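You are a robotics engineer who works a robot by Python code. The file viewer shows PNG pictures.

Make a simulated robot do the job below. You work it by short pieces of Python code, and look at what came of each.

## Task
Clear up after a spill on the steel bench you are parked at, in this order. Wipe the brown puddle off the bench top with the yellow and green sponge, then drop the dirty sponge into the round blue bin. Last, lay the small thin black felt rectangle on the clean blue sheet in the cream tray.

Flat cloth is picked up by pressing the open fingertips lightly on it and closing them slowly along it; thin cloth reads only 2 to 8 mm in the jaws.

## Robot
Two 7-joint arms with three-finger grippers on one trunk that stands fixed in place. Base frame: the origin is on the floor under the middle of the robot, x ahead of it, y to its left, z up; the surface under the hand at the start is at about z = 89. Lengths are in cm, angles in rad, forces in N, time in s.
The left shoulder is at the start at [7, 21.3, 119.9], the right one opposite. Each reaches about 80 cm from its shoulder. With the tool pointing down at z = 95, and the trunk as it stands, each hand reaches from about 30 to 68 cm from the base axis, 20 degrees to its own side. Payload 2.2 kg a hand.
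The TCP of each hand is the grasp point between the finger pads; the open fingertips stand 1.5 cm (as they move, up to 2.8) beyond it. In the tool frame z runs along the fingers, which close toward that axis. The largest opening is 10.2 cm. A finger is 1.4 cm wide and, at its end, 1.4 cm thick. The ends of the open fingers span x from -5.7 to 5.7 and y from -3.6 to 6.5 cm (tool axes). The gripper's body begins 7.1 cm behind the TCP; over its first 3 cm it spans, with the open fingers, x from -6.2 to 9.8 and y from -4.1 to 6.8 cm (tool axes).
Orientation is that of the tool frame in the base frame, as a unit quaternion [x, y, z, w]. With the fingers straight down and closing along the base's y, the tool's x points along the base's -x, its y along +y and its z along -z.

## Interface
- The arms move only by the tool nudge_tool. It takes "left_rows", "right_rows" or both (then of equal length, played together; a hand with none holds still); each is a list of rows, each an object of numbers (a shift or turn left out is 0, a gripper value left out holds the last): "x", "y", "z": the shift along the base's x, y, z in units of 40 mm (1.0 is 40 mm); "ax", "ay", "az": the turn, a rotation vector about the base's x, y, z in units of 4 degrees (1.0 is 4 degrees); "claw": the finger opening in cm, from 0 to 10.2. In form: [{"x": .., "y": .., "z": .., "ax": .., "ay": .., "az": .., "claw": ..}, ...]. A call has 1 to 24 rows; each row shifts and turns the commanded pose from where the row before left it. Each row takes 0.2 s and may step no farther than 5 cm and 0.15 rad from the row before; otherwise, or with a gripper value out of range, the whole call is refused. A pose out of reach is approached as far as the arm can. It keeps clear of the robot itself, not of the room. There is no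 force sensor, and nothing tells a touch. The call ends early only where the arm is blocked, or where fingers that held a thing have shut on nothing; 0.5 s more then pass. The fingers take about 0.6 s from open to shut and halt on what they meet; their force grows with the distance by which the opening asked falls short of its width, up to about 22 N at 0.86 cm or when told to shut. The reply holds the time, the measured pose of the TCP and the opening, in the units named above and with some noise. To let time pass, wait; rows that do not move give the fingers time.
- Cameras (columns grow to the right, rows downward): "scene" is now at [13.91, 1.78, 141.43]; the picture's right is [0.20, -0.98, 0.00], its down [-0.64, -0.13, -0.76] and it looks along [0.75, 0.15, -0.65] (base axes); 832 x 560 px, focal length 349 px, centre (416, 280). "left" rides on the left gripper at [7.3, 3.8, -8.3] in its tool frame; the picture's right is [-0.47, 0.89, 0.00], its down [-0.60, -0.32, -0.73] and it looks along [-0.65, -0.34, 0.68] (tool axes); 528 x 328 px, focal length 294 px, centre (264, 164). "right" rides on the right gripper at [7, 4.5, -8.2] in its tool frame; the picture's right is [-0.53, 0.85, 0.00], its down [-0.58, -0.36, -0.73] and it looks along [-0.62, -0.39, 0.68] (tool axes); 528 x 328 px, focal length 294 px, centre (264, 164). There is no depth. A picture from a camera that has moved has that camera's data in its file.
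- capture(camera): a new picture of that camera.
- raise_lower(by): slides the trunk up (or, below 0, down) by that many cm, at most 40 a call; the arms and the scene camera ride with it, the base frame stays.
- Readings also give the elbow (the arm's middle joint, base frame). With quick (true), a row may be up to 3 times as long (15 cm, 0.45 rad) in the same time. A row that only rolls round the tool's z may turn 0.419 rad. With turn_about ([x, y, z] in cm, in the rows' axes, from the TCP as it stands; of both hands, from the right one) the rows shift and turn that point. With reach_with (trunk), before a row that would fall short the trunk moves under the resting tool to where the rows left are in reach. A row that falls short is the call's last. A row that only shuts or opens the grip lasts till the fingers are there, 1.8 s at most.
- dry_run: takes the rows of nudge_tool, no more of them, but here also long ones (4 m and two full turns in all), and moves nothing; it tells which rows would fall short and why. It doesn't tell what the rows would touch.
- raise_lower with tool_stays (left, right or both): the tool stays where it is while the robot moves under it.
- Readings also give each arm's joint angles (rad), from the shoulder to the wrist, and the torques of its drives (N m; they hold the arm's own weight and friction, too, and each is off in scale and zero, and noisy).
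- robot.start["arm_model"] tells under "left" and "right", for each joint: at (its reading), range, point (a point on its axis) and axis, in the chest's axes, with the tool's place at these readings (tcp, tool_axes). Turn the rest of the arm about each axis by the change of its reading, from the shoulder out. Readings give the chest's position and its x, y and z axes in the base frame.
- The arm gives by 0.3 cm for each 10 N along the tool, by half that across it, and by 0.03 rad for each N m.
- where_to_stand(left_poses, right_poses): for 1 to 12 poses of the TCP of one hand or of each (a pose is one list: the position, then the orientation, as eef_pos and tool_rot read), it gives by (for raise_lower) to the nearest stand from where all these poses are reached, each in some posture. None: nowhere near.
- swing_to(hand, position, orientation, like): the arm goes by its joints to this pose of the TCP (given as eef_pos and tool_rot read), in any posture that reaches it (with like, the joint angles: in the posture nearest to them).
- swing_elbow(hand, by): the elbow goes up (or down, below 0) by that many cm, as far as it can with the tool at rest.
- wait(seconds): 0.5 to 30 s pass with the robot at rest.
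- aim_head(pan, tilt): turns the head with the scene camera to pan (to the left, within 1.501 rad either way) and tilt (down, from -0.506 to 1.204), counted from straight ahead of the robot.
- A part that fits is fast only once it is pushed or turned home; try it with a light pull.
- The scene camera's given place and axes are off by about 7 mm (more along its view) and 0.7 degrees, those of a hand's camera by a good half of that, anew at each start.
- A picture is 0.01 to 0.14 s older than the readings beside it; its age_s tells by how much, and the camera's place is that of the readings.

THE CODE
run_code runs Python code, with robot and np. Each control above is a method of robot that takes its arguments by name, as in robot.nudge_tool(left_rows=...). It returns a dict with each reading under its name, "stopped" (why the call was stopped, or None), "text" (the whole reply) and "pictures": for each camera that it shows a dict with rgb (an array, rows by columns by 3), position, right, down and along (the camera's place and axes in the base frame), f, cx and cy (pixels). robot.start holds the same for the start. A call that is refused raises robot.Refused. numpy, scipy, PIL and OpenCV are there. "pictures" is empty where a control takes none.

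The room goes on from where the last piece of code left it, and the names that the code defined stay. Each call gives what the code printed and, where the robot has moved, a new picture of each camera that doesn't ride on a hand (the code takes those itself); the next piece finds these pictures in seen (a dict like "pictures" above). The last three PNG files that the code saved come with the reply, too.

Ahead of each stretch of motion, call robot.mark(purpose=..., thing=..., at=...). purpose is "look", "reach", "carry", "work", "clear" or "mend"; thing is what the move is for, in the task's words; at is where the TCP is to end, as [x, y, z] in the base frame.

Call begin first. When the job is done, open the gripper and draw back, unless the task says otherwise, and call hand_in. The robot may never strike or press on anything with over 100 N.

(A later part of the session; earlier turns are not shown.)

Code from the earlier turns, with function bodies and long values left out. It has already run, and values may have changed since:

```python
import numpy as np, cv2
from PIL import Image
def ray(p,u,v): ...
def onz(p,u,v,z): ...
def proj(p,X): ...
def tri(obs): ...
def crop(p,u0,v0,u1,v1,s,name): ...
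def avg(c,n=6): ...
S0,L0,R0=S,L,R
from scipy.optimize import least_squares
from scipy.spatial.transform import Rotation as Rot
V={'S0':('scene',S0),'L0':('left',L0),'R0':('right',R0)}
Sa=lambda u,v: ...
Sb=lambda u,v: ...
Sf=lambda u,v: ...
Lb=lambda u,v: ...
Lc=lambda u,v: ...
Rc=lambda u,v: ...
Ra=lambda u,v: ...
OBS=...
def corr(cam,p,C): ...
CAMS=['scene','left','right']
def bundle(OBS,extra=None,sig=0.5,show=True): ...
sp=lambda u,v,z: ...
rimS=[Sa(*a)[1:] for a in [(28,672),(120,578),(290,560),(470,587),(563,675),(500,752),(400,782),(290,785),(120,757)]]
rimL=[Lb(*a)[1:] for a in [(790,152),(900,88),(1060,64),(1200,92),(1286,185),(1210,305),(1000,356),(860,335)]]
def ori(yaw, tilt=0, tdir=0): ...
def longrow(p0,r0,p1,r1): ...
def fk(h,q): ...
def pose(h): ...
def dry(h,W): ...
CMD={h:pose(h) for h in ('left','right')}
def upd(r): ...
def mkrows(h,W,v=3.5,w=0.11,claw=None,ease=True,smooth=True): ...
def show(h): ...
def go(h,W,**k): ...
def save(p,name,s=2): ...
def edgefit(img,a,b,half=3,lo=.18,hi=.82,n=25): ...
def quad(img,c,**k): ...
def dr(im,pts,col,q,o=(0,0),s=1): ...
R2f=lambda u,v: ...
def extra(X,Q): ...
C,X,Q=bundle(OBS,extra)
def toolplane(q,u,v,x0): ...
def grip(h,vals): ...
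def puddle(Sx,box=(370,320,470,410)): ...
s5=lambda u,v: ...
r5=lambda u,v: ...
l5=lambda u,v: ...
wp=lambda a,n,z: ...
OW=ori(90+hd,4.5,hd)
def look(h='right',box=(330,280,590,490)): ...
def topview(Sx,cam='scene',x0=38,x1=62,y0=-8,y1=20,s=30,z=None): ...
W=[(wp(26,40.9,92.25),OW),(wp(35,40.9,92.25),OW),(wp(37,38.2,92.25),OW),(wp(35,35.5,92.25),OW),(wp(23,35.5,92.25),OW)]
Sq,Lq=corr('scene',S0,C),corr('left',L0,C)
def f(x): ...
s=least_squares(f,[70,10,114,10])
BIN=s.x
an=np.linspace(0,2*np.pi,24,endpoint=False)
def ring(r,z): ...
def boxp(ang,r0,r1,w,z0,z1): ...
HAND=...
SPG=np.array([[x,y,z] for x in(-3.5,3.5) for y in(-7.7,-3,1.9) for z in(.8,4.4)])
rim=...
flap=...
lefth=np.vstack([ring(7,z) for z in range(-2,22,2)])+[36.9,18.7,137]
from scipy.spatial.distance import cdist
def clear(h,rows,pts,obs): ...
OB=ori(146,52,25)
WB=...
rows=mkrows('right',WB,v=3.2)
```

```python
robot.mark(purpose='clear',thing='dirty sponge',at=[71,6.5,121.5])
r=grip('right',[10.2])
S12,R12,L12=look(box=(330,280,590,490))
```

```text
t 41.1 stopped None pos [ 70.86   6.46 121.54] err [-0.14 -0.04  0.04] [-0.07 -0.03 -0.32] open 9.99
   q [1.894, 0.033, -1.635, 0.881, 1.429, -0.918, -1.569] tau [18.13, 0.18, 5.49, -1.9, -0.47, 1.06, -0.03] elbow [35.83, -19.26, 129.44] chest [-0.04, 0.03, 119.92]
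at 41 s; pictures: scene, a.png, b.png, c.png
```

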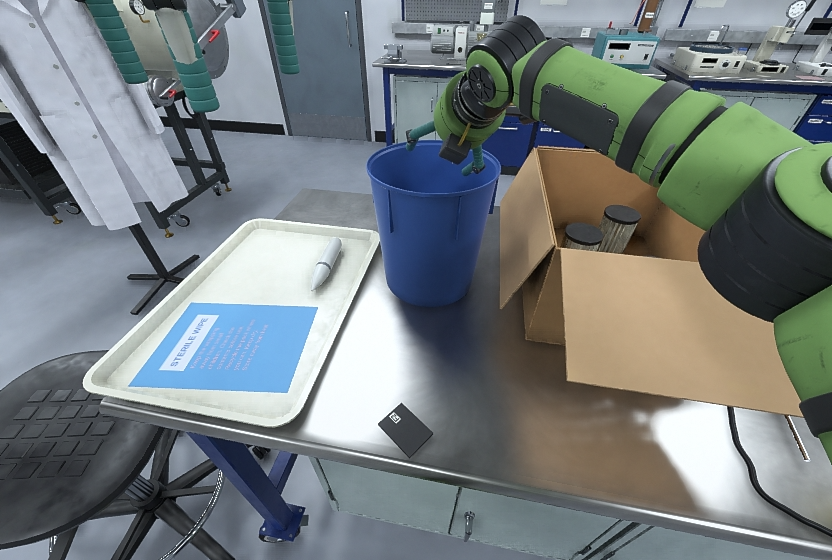

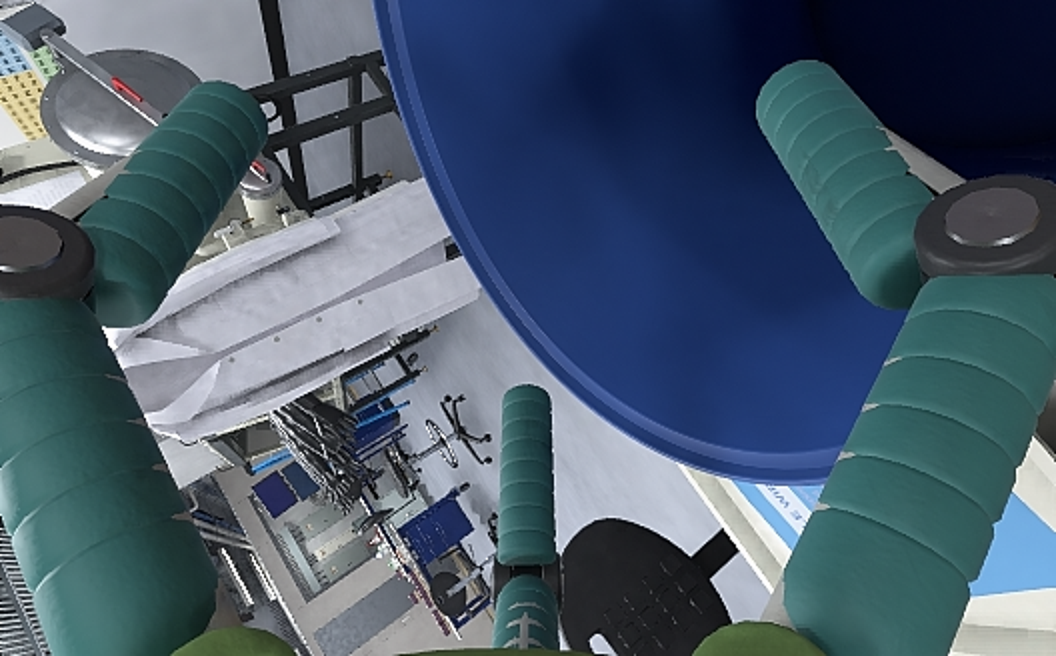

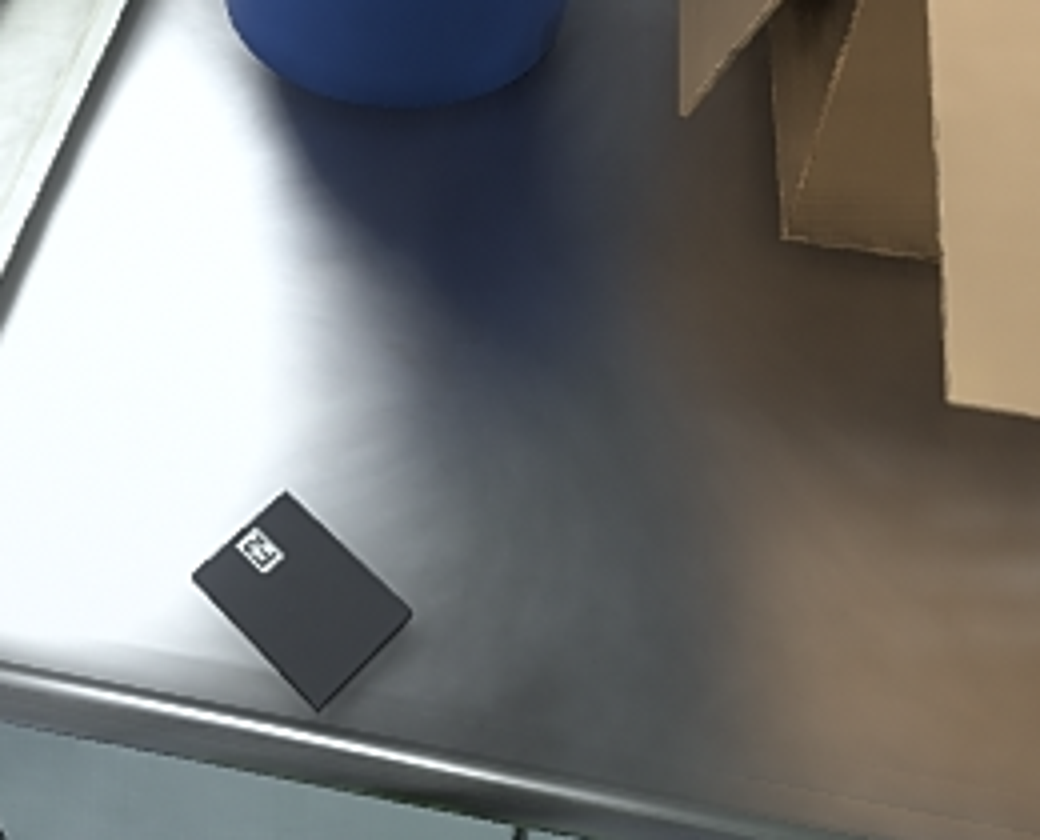

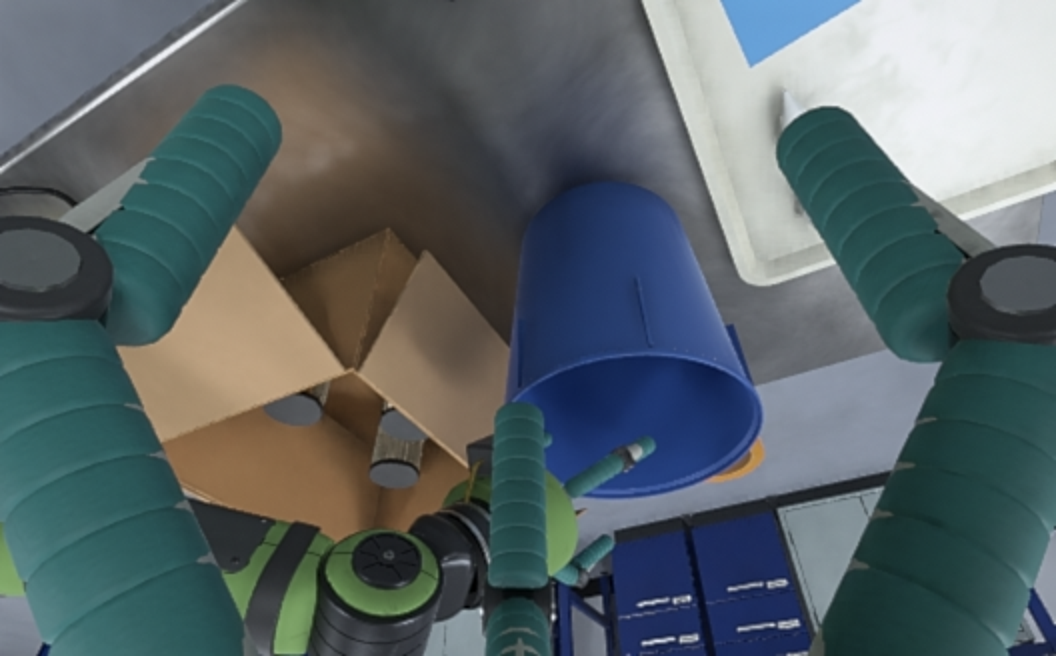

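```python
R12=avg('right',8); q=corr('right',R12,C); print(q['position'],q['along'],q['down'])
a=(255*(R12['rgb']/255.)**.45).astype(np.uint8); Image.fromarray(a[0:130,330:528]).resize((990,650),Image.BICUBIC).save('a.png')
print([onz(q,u,v,90) for u,v in [(405,0),(527,0),(527,70),(440,60)]])
S12=avg('scene',6); Sq=corr('scene',S12,C)
fq=quad(S12['rgb'],[(330+u/4,280+v/4) for u,v in [(286,491),(413,614),(318,711),(191,577)]],half=2)
FELT=np.array([onz(Sq,u,v,89.3) for u,v in fq]);print(FELT,FELT.mean(0),np.linalg.norm(FELT-np.roll(FELT,-1,0),axis=1))
sq=quad(S12['rgb'],[(191,302.5),(318,307.5),(288,392.5),(129,386)],half=2)
SHEET=np.array([onz(Sq,u,v,89.4) for u,v in sq]);print(SHEET,SHEET.mean(0))
crop(S12,70,200,400,440,4,'b.png')
```

```text
[ 67.91  -3.65 126.33] [ 0.18  0.89 -0.41] [-0.8   0.38  0.46]
[array([80.42, 16.09, 90.  ]), array([71.2 ,  8.71, 90.  ]), array([65.97, 12.38, 90.  ]), array([72.37, 17.77, 90.  ])]
[[42.69  8.69 89.3 ]
 [38.63  2.74 89.3 ]
 [34.38  5.68 89.3 ]
 [38.46 11.54 89.3 ]] [38.54  7.16 89.3 ] [7.21 5.17 7.15 5.1 ]
[[56.83 56.86 89.4 ]
 [60.62 30.2  89.4 ]
 [40.82 27.43 89.4 ]
 [37.08 54.03 89.4 ]] [48.84 42.13 89.4 ]
at 42 s; pictures: a.png, b.png
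```

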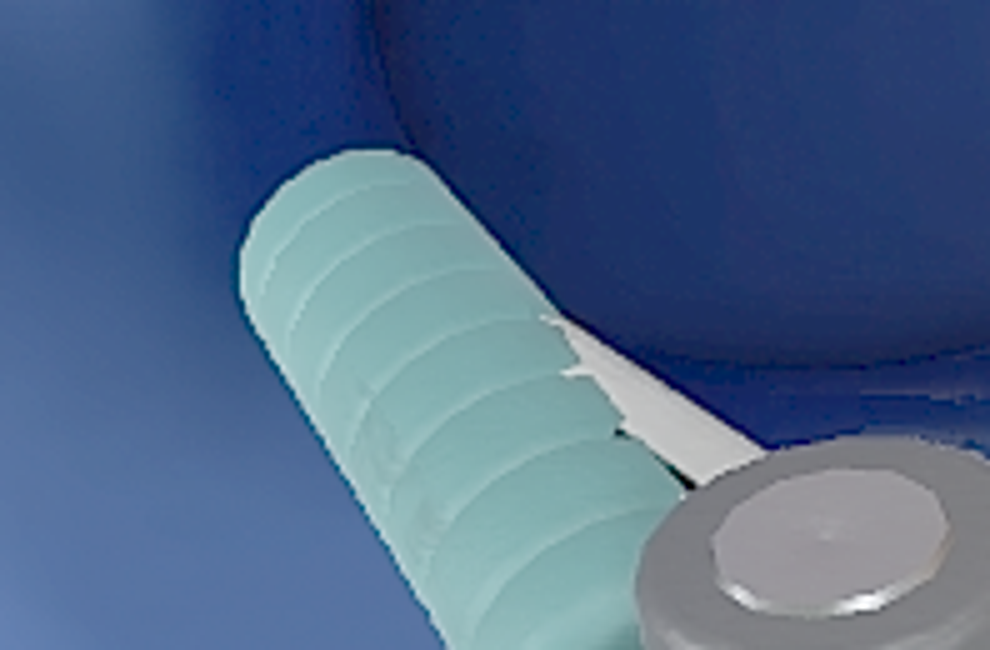

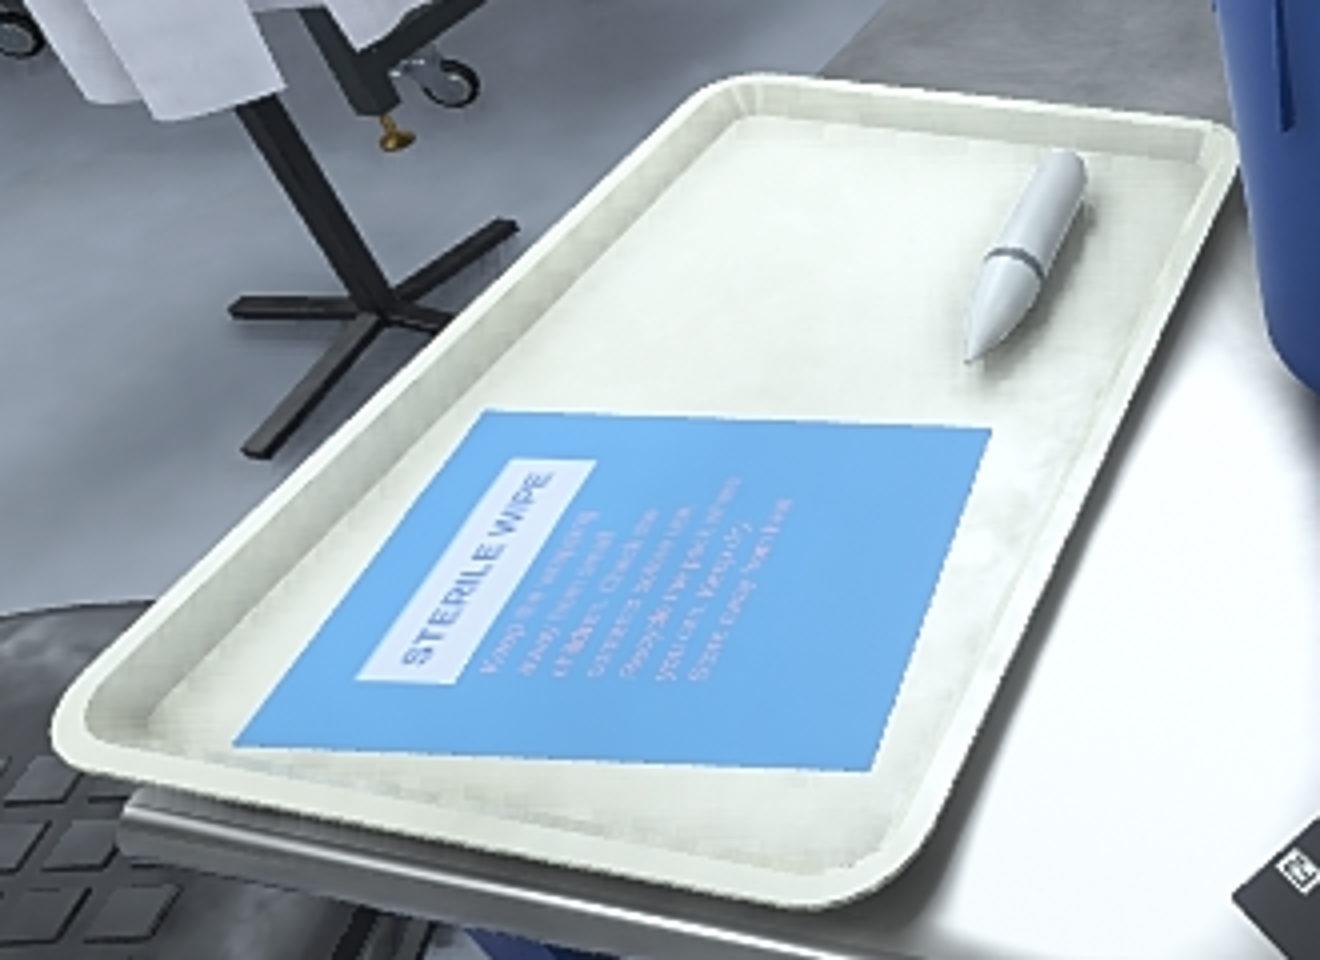

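```python
p,rr=pose('right')
def campose(q,p,rr,p2,r2):
    D=r2*rr.inv(); o=dict(q); o['position']=np.array(p2)+D.apply(q['position']-p)
    for k in('right','down','along'): o[k]=D.apply(q[k])
    return o
for yw in (146,166,176):
    q2=campose(q,p,rr,[69,5,124.5],ori(yw,50,25)); print(yw,q2['position'],proj(q2,np.array([[75.5,9.2,91],[81,9,91],[75.5,3.5,91],[70,9,91]])).round().tolist())
W=[([69,5,124.5],ori(172,50,25))]
t=dry('right',W);print(t)
if 'every row' in t:
    robot.mark(purpose='clear',thing='round blue bin',at=[47,-18,128])
    r=go('right',W,w=.13)
    R13=avg('right',4); a=(255*(R13['rgb']/255.)**.6).astype(np.uint8); Image.fromarray(a).resize((1056,656),Image.BICUBIC).save('a.png')
```

```text
146 [ 66.27  -5.06 129.52] [[459.0, -33.0], [425.0, -69.0], [515.0, -96.0], [499.0, 3.0]]
166 [ 67.74  -4.03 131.63] [[419.0, 35.0], [401.0, -6.0], [470.0, 2.0], [440.0, 75.0]]
176 [ 68.28  -3.21 132.62] [[396.0, 60.0], [385.0, 18.0], [445.0, 37.0], [411.0, 100.0]]
every row is in reach
t 43.7 stopped None pos [ 68.97   5.05 124.54] err [-0.03  0.05  0.04] [ 0.15 -0.03 -0.04] open 9.99
   q [1.957, 0.091, -1.602, 0.956, 1.475, -1.012, -2.028] tau [18.63, 1.16, 5.17, -1.85, -0.53, 0.93, 0.01] elbow [34.97, -21.19, 131.22] chest [-0.02, 0.05, 119.92]
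at 44 s; pictures: scene, a.png
```

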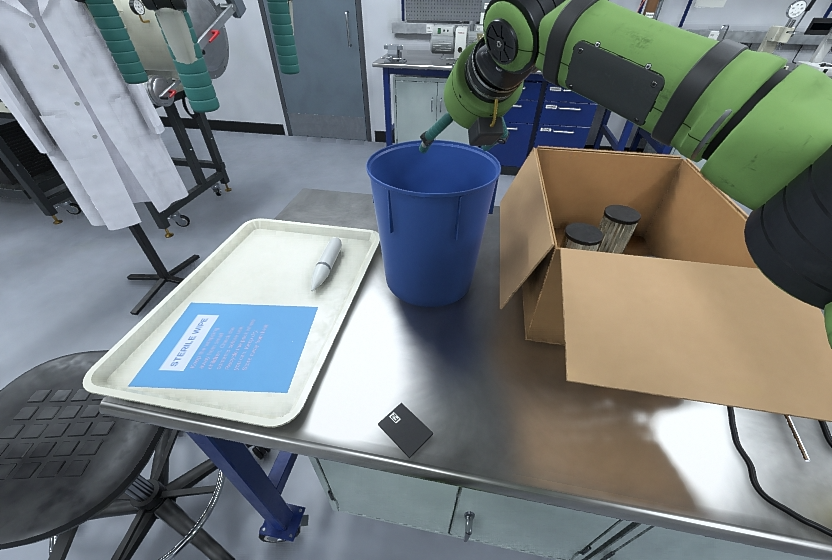

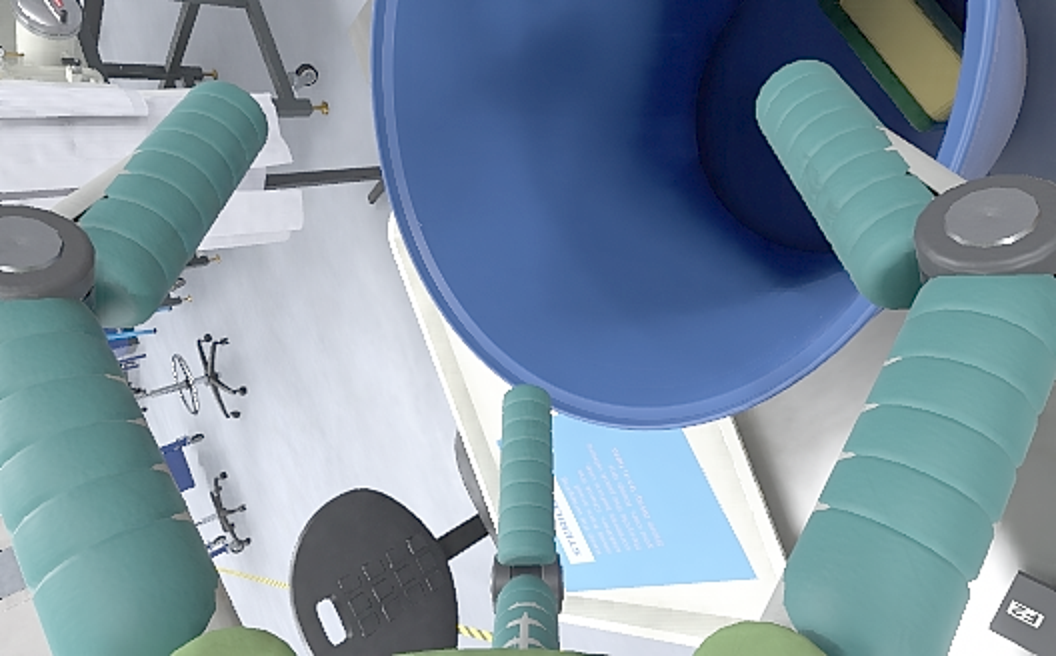

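```python
WR=[([60,-2,127],ori(162,42,18)),([47,-17,128],ori(148,28,5))]
fc=FELT.mean(0); d=(FELT[0]+FELT[3]-FELT[1]-FELT[2])/2; fyaw=np.degrees(np.arctan2(d[1],d[0])); fu=d/np.linalg.norm(d)
OF=ori(fyaw-30); pf=fc-fu*.5; pf[2]=96.5
WL=[([38,8.5,108],ori(fyaw-35)),(pf,OF)]
t=dry('right',WR);print(t,fyaw,pf)
if 'every row' in t:
    robot.mark(purpose='clear',thing='round blue bin',at=[47,-17,128])
    r=go('right',WR,v=4)
    t=dry('left',WL+[(pf-[0,0,5.3],OF),(pf+[0,4,3],OF),([48.8,42,99],ori(68)),([48.8,42,92],ori(68))]);print(t)
    if 'every row' in t:
        robot.mark(purpose='reach',thing='black felt rectangle',at=[pf[0],pf[1],91.3])
        r=go('left',WL,v=4,claw=7.5)
        S14,L14=avg('scene',4),avg('left',6)
        save(L14,'a.png',3); crop(S14,300,300,540,500,4,'b.png')
```

```text
every row is in reach 55.457578669698655 [38.26  6.75 96.5 ]
t 46.1 stopped None pos [ 47.01 -17.06 127.95] err [ 0.01 -0.06 -0.05] [ 0.04 -0.01 -0.04] open 9.99
   q [2.332, 0.773, -1.611, 1.808, 1.817, -1.637, -1.529] tau [11.42, -3.48, 5.92, -3.69, -0.41, 0.33, -0.02] elbow [24.39, -39.88, 136.15] chest [-0.05, 0.02, 119.91]
every row is in reach
t 49.0 stopped None pos [38.06  6.77 96.5 ] err [-0.2   0.02  0.  ] [ 0.25 -0.06  0.08] open 7.27
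   q [2.117, 0.344, -2.244, 2.073, 1.869, -0.951, 1.901] tau [12.65, 1.09, 5.0, -1.41, -0.13, 0.04, 0.05] elbow [33.03, 29.44, 133.36] chest [-0.01, -0.03, 119.86]
at 49 s; pictures: scene, a.png, b.png
```

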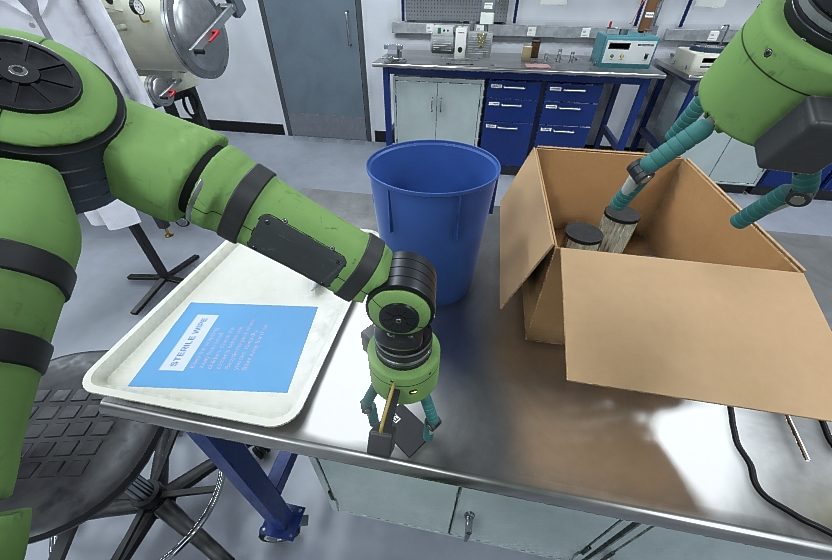

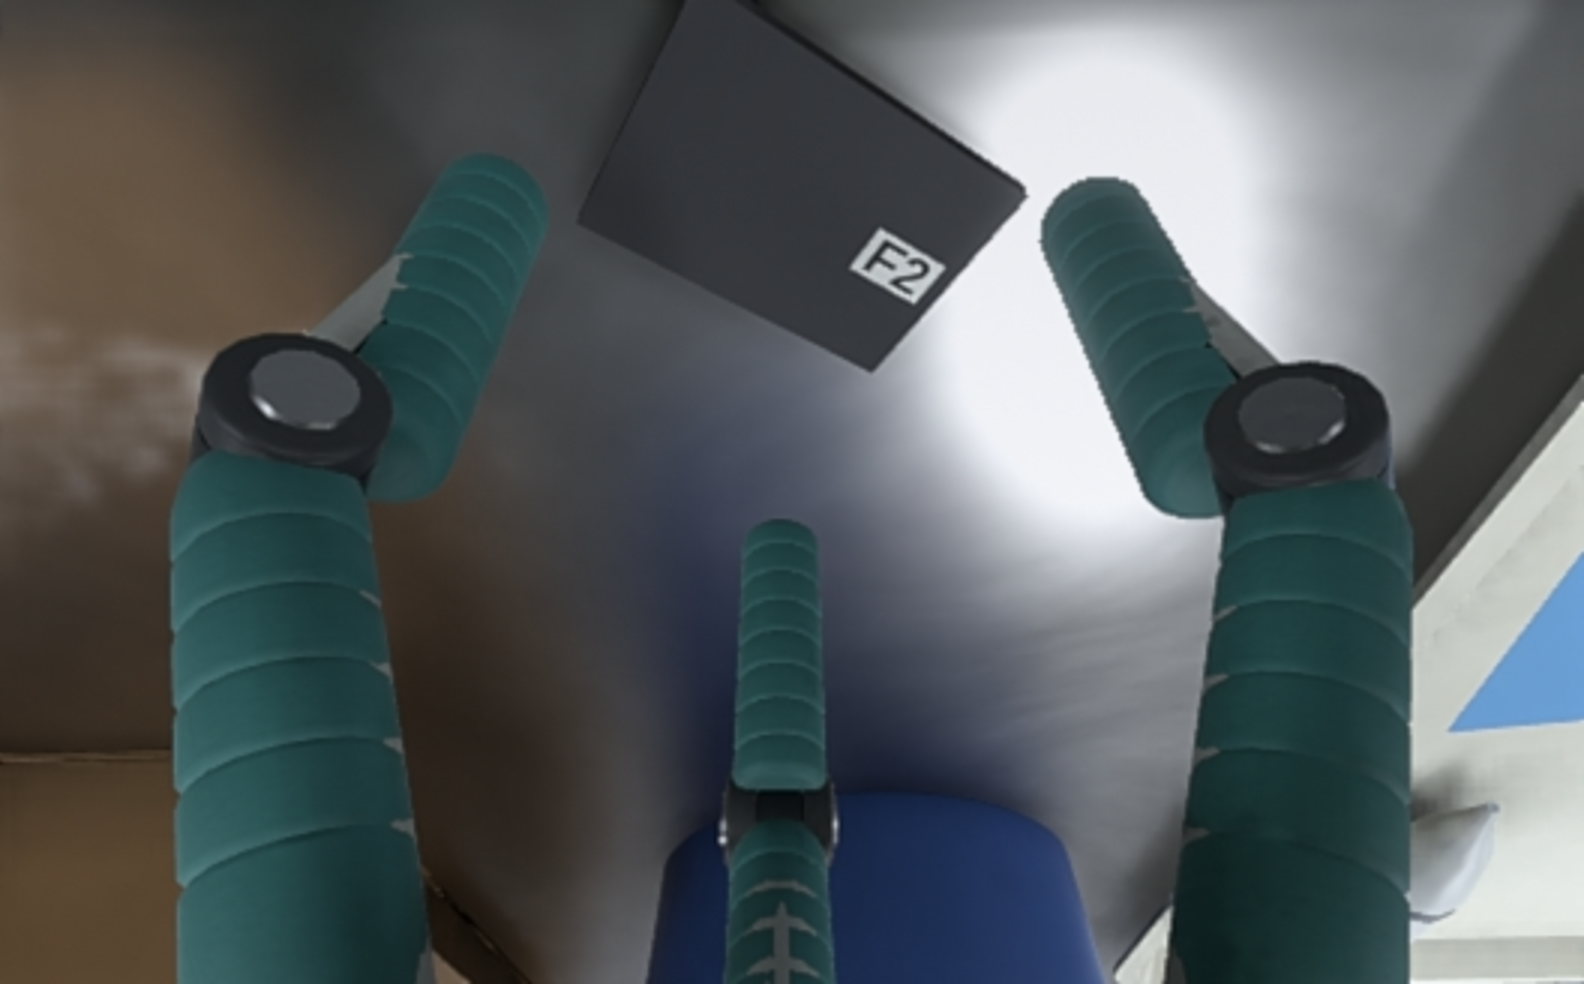

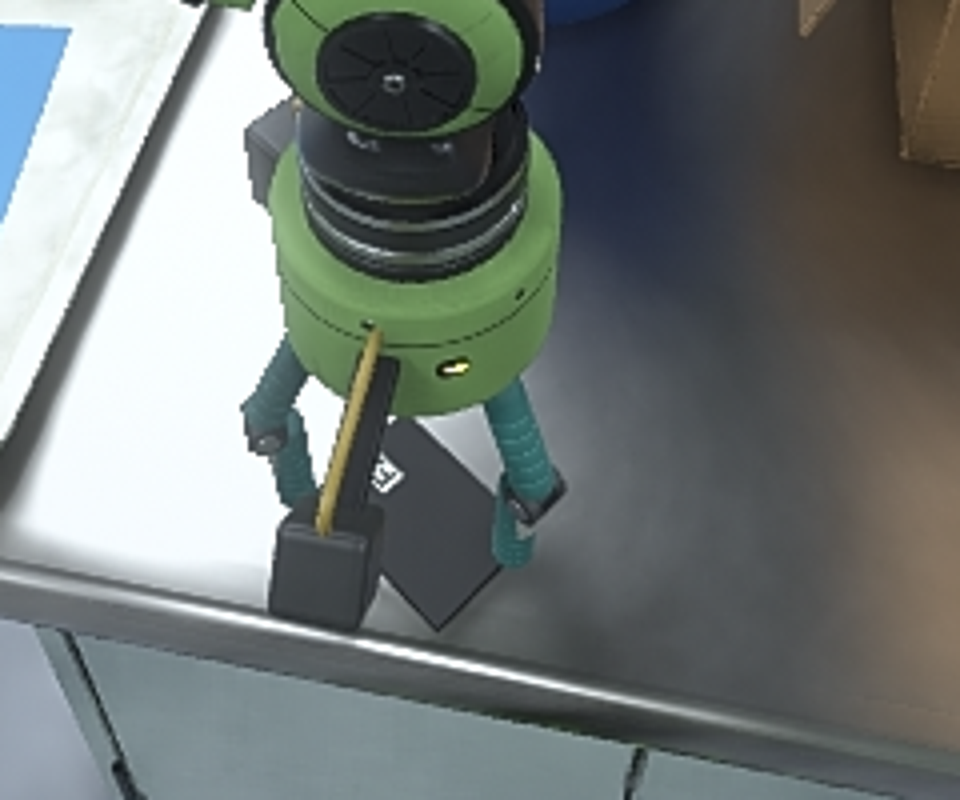

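```python
V['S12']=('scene',S12);V['L14']=('left',L14)
l14=lambda u,v:('L14',u/3,v/3)
print('before',[onz(corr('left',L14,C),u/3,v/3,89.3) for u,v in [(872,373),(579,222),(1027,196)]])
OBS['f2F']=[('S12',*fq[0]),l14(872,373)];OBS['f2R']=[('S12',*fq[1]),l14(579,222)];OBS['f2L']=[('S12',*fq[3]),l14(1027,196)]
OBS['sheet']=OBS['sheet'][:2]+[l14(1448,731)];OBS['pen']=OBS['pen'][:3]+[l14(1496,804)]
def extra2(X,Q): return extra(X,Q)+[(X[k][2]-X['feltR'][2])/.05 for k in('f2F','f2R','f2L')]
C,X,Q=bundle(OBS,extra2,show=False)
for c in CAMS: print(c,C[c][:3],np.degrees(C[c][3:]))
for n in('f2F','f2R','f2L','sheet','pen','feltR','boxbot'): print(n,X[n],[(proj(Q[k],X[n])-[u,v]).round(1).tolist() for k,u,v in OBS[n]])
fc=(X['f2R']+X['f2L'])/2; d=X['f2F']-X['f2R']; print(fc,np.degrees(np.arctan2(d[1],d[0])),np.linalg.norm(d),np.linalg.norm(X['f2F']-X['f2L']))
p,rr=pose('left'); print('knuckle now',toolplane(Q['L14'],1291/3,414/3,.8))
p,rr=np.array(robot.start['left_eef_pos']),Rot.from_quat(robot.start['left_tool_rot']); print('knuckle open',toolplane(Q['L0'],1026/2,285/2,.8))
```

```text
before [array([42.49,  8.53, 89.3 ]), array([38.47,  2.7 , 89.3 ]), array([38.26, 11.36, 89.3 ])]
scene [0.56 0.43 0.19] [-0.39  0.82  0.23]
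left [ 0.16 -0.06 -0.06] [-0.07  0.05  0.2 ]
right [0.24 0.44 0.12] [-0.15  0.26 -0.24]
f2F [42.58  8.53 89.3 ] [[0.5, 0.2], [0.2, 0.0]]
f2R [38.57  2.7  89.29] [[-0.2, -0.1], [-0.1, -0.0]]
f2L [38.37 11.36 89.3 ] [[0.6, 0.1], [0.2, 0.0]]
sheet [60.56 30.32 89.17] [[-0.0, -0.5], [-0.0, -0.6], [-0.2, 0.1]]
pen [63.28 32.58 90.84] [[-0.5, 0.5], [0.3, -0.9], [-0.3, 0.4], [-0.6, 0.3]]
feltR [39.86 -4.59 89.3 ] [[0.3, -0.6], [0.1, 0.0], [0.4, -0.0]]
boxbot [ 59.97 -11.86  89.01] [[-0.2, 0.3], [-0.2, 0.1], [0.1, 0.3]]
[38.47  7.03 89.29] 55.52553169620995 7.079621347087892 5.071875074551296
knuckle now [ 0.8   5.37 -2.71]
knuckle open [ 0.8   6.83 -3.62]
at 49 s; pictures: none, as the robot has not moved
```

```python
OF=Rot.from_rotvec(np.radians([-.15,0,0]))*ori(25.5)
GF=np.array([38.33,6.6,91.3])
robot.mark(purpose='reach',thing='black felt rectangle',at=GF.tolist())
r=go('left',[(GF,OF)],v=1.3)
S15,L15=avg('scene',3),avg('left',4)
save(L15,'a.png',3); crop(S15,340,360,480,480,6,'b.png')
```

```text
t 50.7 stopped None pos [38.35  6.51 91.51] err [ 0.02 -0.09  0.21] [ 0.29 -0.09  0.04] open 7.27
   q [1.918, 0.356, -2.211, 2.037, 1.662, -0.977, 1.993] tau [12.95, 0.86, 5.76, -0.38, -0.05, -0.02, 0.06] elbow [34.79, 29.73, 128.17] chest [-0.03, -0.02, 119.96]
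at 51 s; pictures: scene, a.png, b.png
```

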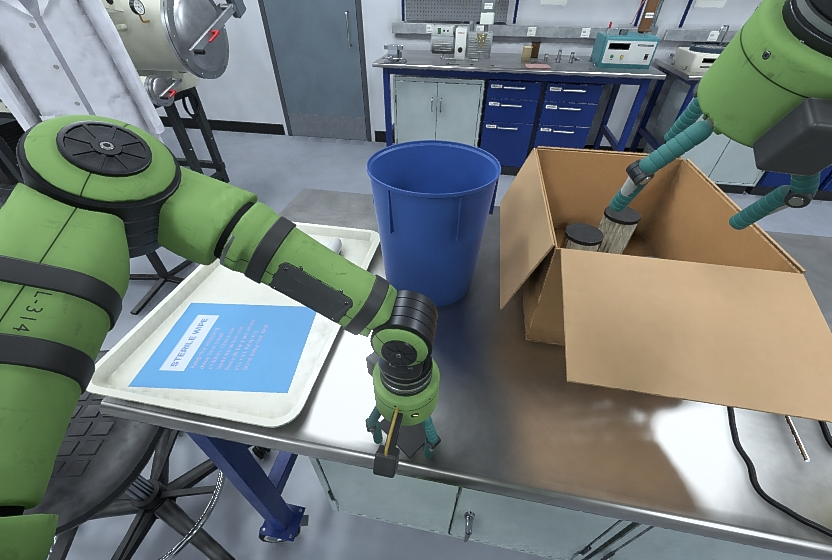

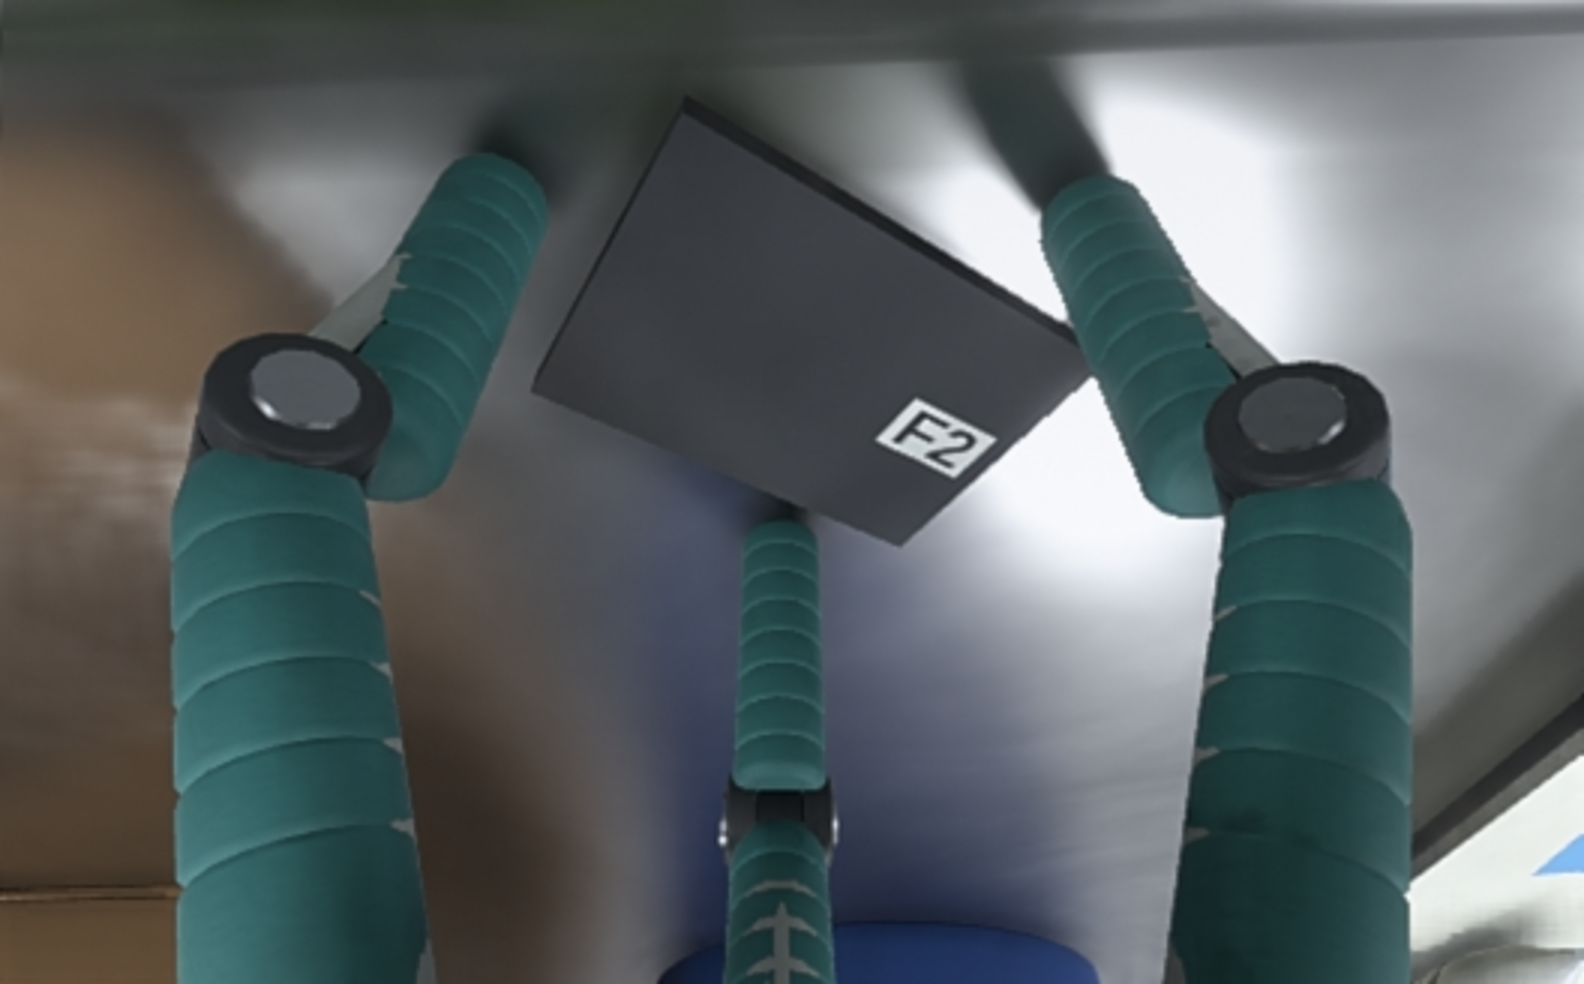

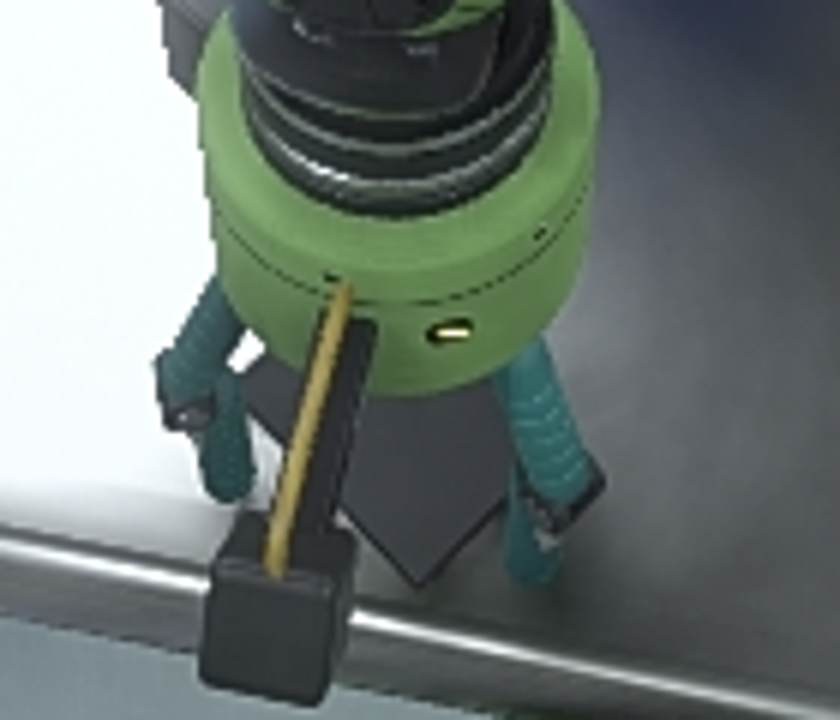

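```python
rows=[{'z':-.03,'claw':7.1},{'claw':6.7},{'claw':6.3},{'claw':5.9},{'claw':5.5},{'claw':5.1}]
r=robot.nudge_tool(left_rows=rows);upd(r);CMD['left']=(GF-[0,0,.12],OF);show('left')
S16,L16=avg('scene',3),avg('left',4)
save(L16,'a.png',3); crop(S16,340,360,480,480,6,'b.png')
```

```text
t 52.4 stopped None pos [38.33  6.4  91.58] err [ 0.  -0.2  0.4] [0.15 0.   0.04] open 5.66
   q [1.92, 0.356, -2.21, 2.039, 1.663, -0.977, 1.993] tau [11.41, -0.3, 4.62, -0.56, 0.0, 0.0, 0.0] elbow [35.12, 29.7, 128.31] chest [-0.07, -0.01, 119.96]
at 52 s; pictures: scene, a.png, b.png
```

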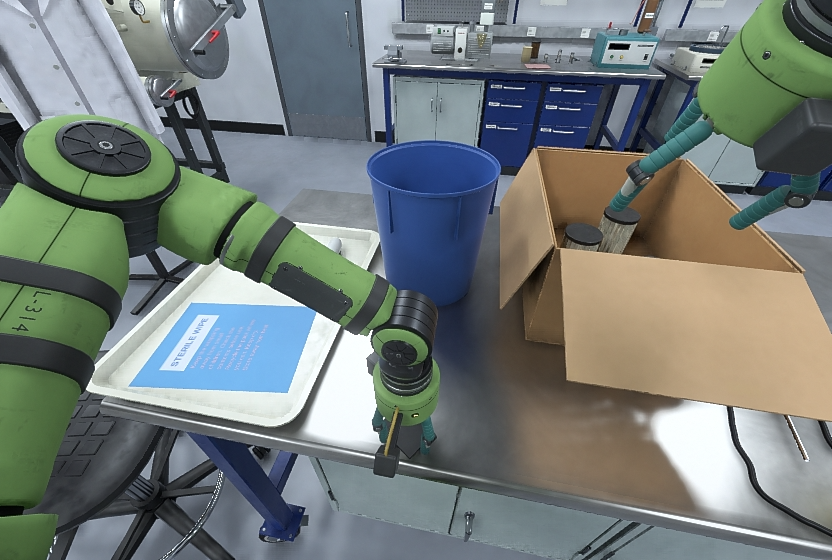

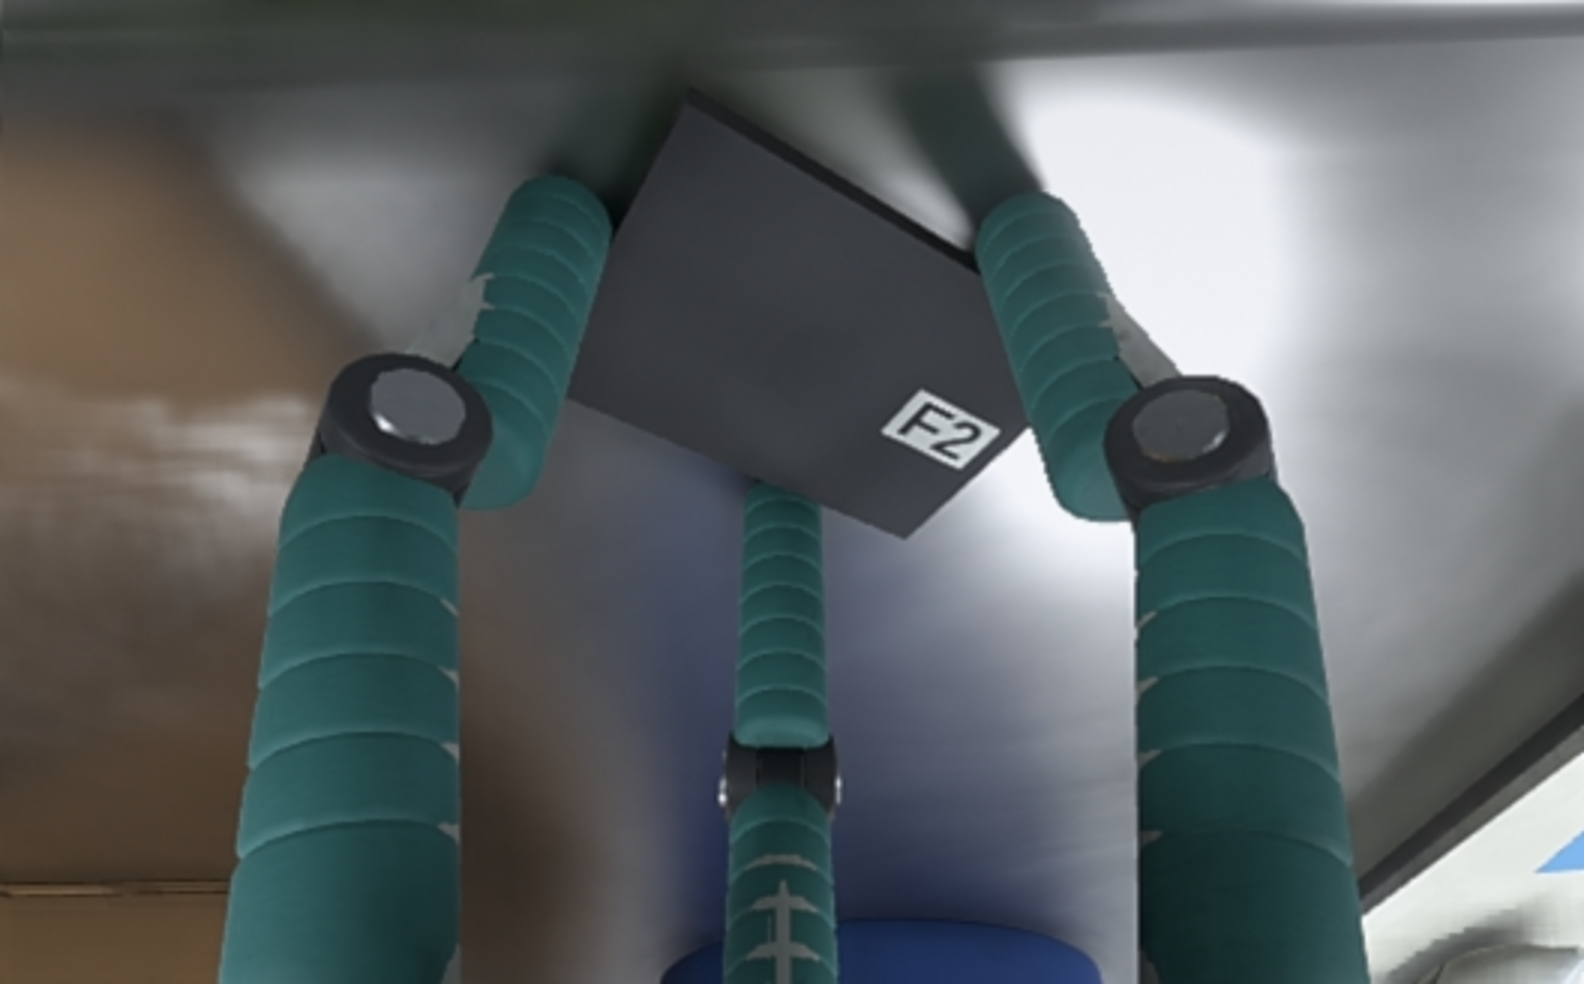

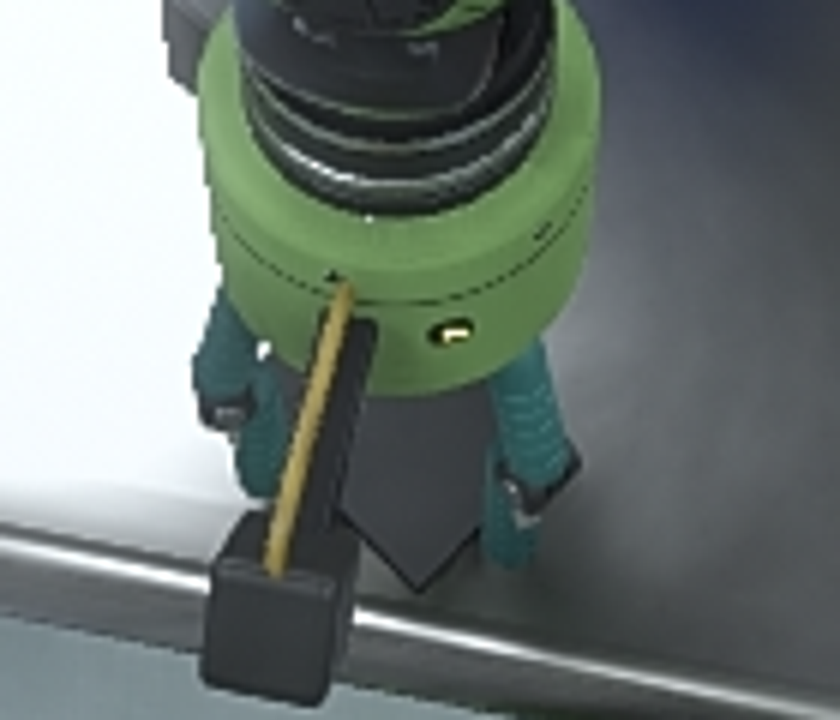

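```python
robot.mark(purpose='carry',thing='black felt rectangle',at=[48.8,41.6,92.0])
r=go('left',[([38.4,6.7,93.3],OF),([39.5,9,97.2],ori(28))],v=1.4)
S17,L17=avg('scene',3),avg('left',4)
save(L17,'a.png',2); crop(S17,320,340,480,480,5,'b.png')
```

```text
t 54.2 stopped None pos [39.57  8.94 97.31] err [ 0.07 -0.06  0.11] [0.22 0.06 0.13] open 5.66
   q [2.046, 0.469, -2.162, 2.063, 1.806, -1.077, 1.897] tau [12.96, -0.26, 5.64, -1.51, -0.06, -0.12, 0.05] elbow [32.46, 32.82, 131.62] chest [-0.01, -0.0, 119.99]
at 54 s; pictures: scene, a.png, b.png
```

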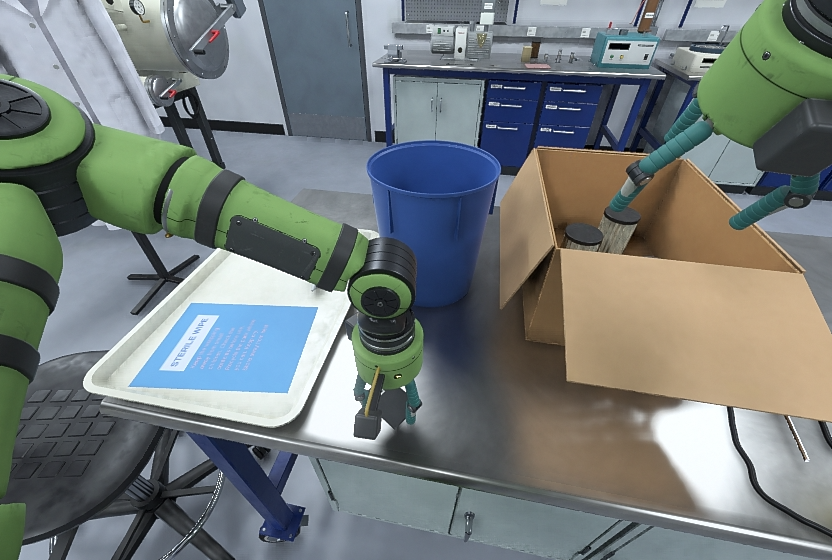

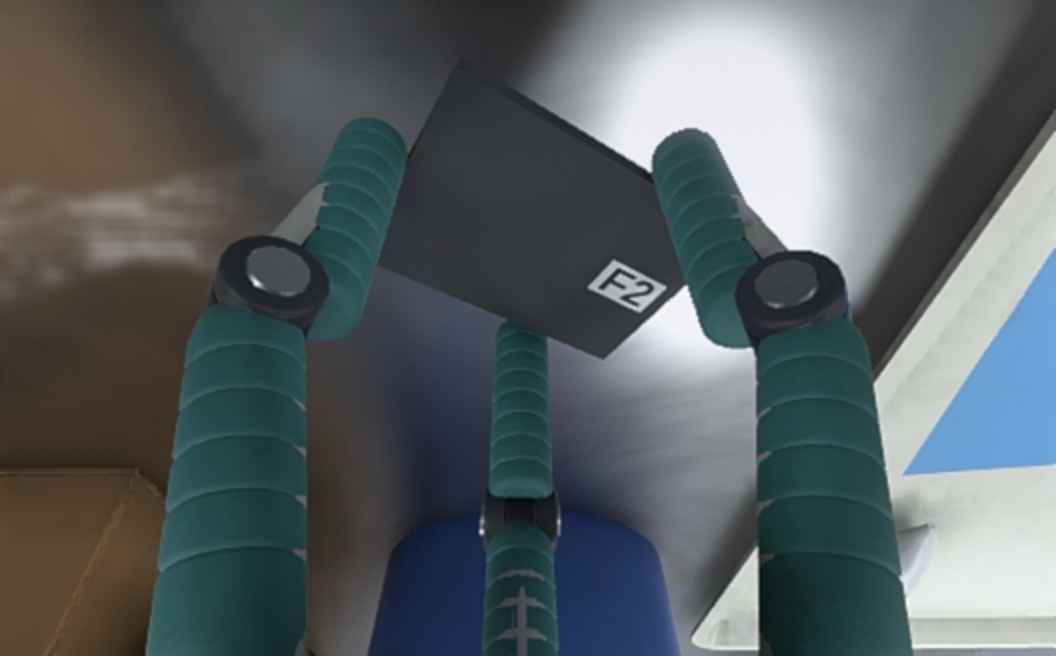

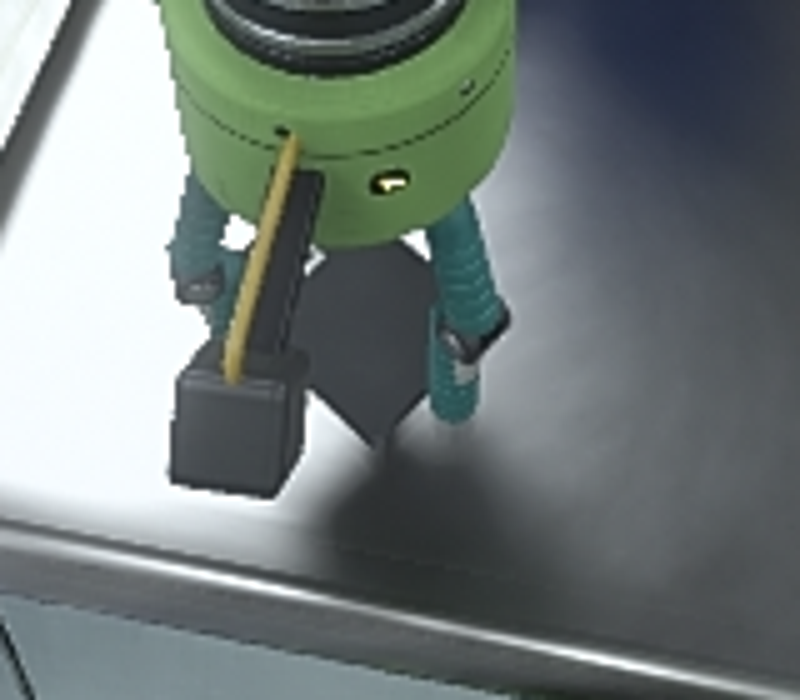

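```python
Sq=corr('scene',S17,C); sq2=quad(S17['rgb'],sq,half=2); SH=np.array([onz(Sq,u,v,89.22) for u,v in sq2]); shc=SH.mean(0); print(shc)
OP=ori(68); tp=np.array([shc[0]+.05,shc[1]-.6,91.85])
W=[([44,24,98.6],ori(47)),([tp[0]-.3,tp[1]-1.2,96.2],ori(67)),([tp[0],tp[1],93.2],OP)]
rows=mkrows('left',W,v=2.8)+[{'z':-.8/4},{'z':-.4/4},{'z':-.15/4}]
t=robot.dry_run(left_rows=rows)['text'];print(t,len(rows))
if 'every row' in t:
    robot.mark(purpose='carry',thing='black felt rectangle',at=tp.tolist())
    r=robot.nudge_tool(left_rows=rows);upd(r);CMD['left']=(tp,OP);show('left')
    S18,L18=avg('scene',3),avg('left',4)
    save(L18,'a.png',2); crop(S18,70,220,400,440,3,'b.png')
```

```text
[48.77 42.16 89.22]
every row is in reach 18
t 58.2 stopped None pos [48.67 41.6  92.  ] err [-0.15  0.04  0.15] [ 0.    0.   -0.02] open 5.66
   q [1.812, 1.1, -2.136, 1.473, 1.721, -1.237, 1.503] tau [11.0, -2.55, 6.23, -0.95, 0.07, 0.02, -0.04] elbow [22.71, 47.03, 122.22] chest [-0.06, -0.08, 119.91]
at 58 s; pictures: scene, a.png, b.png
```

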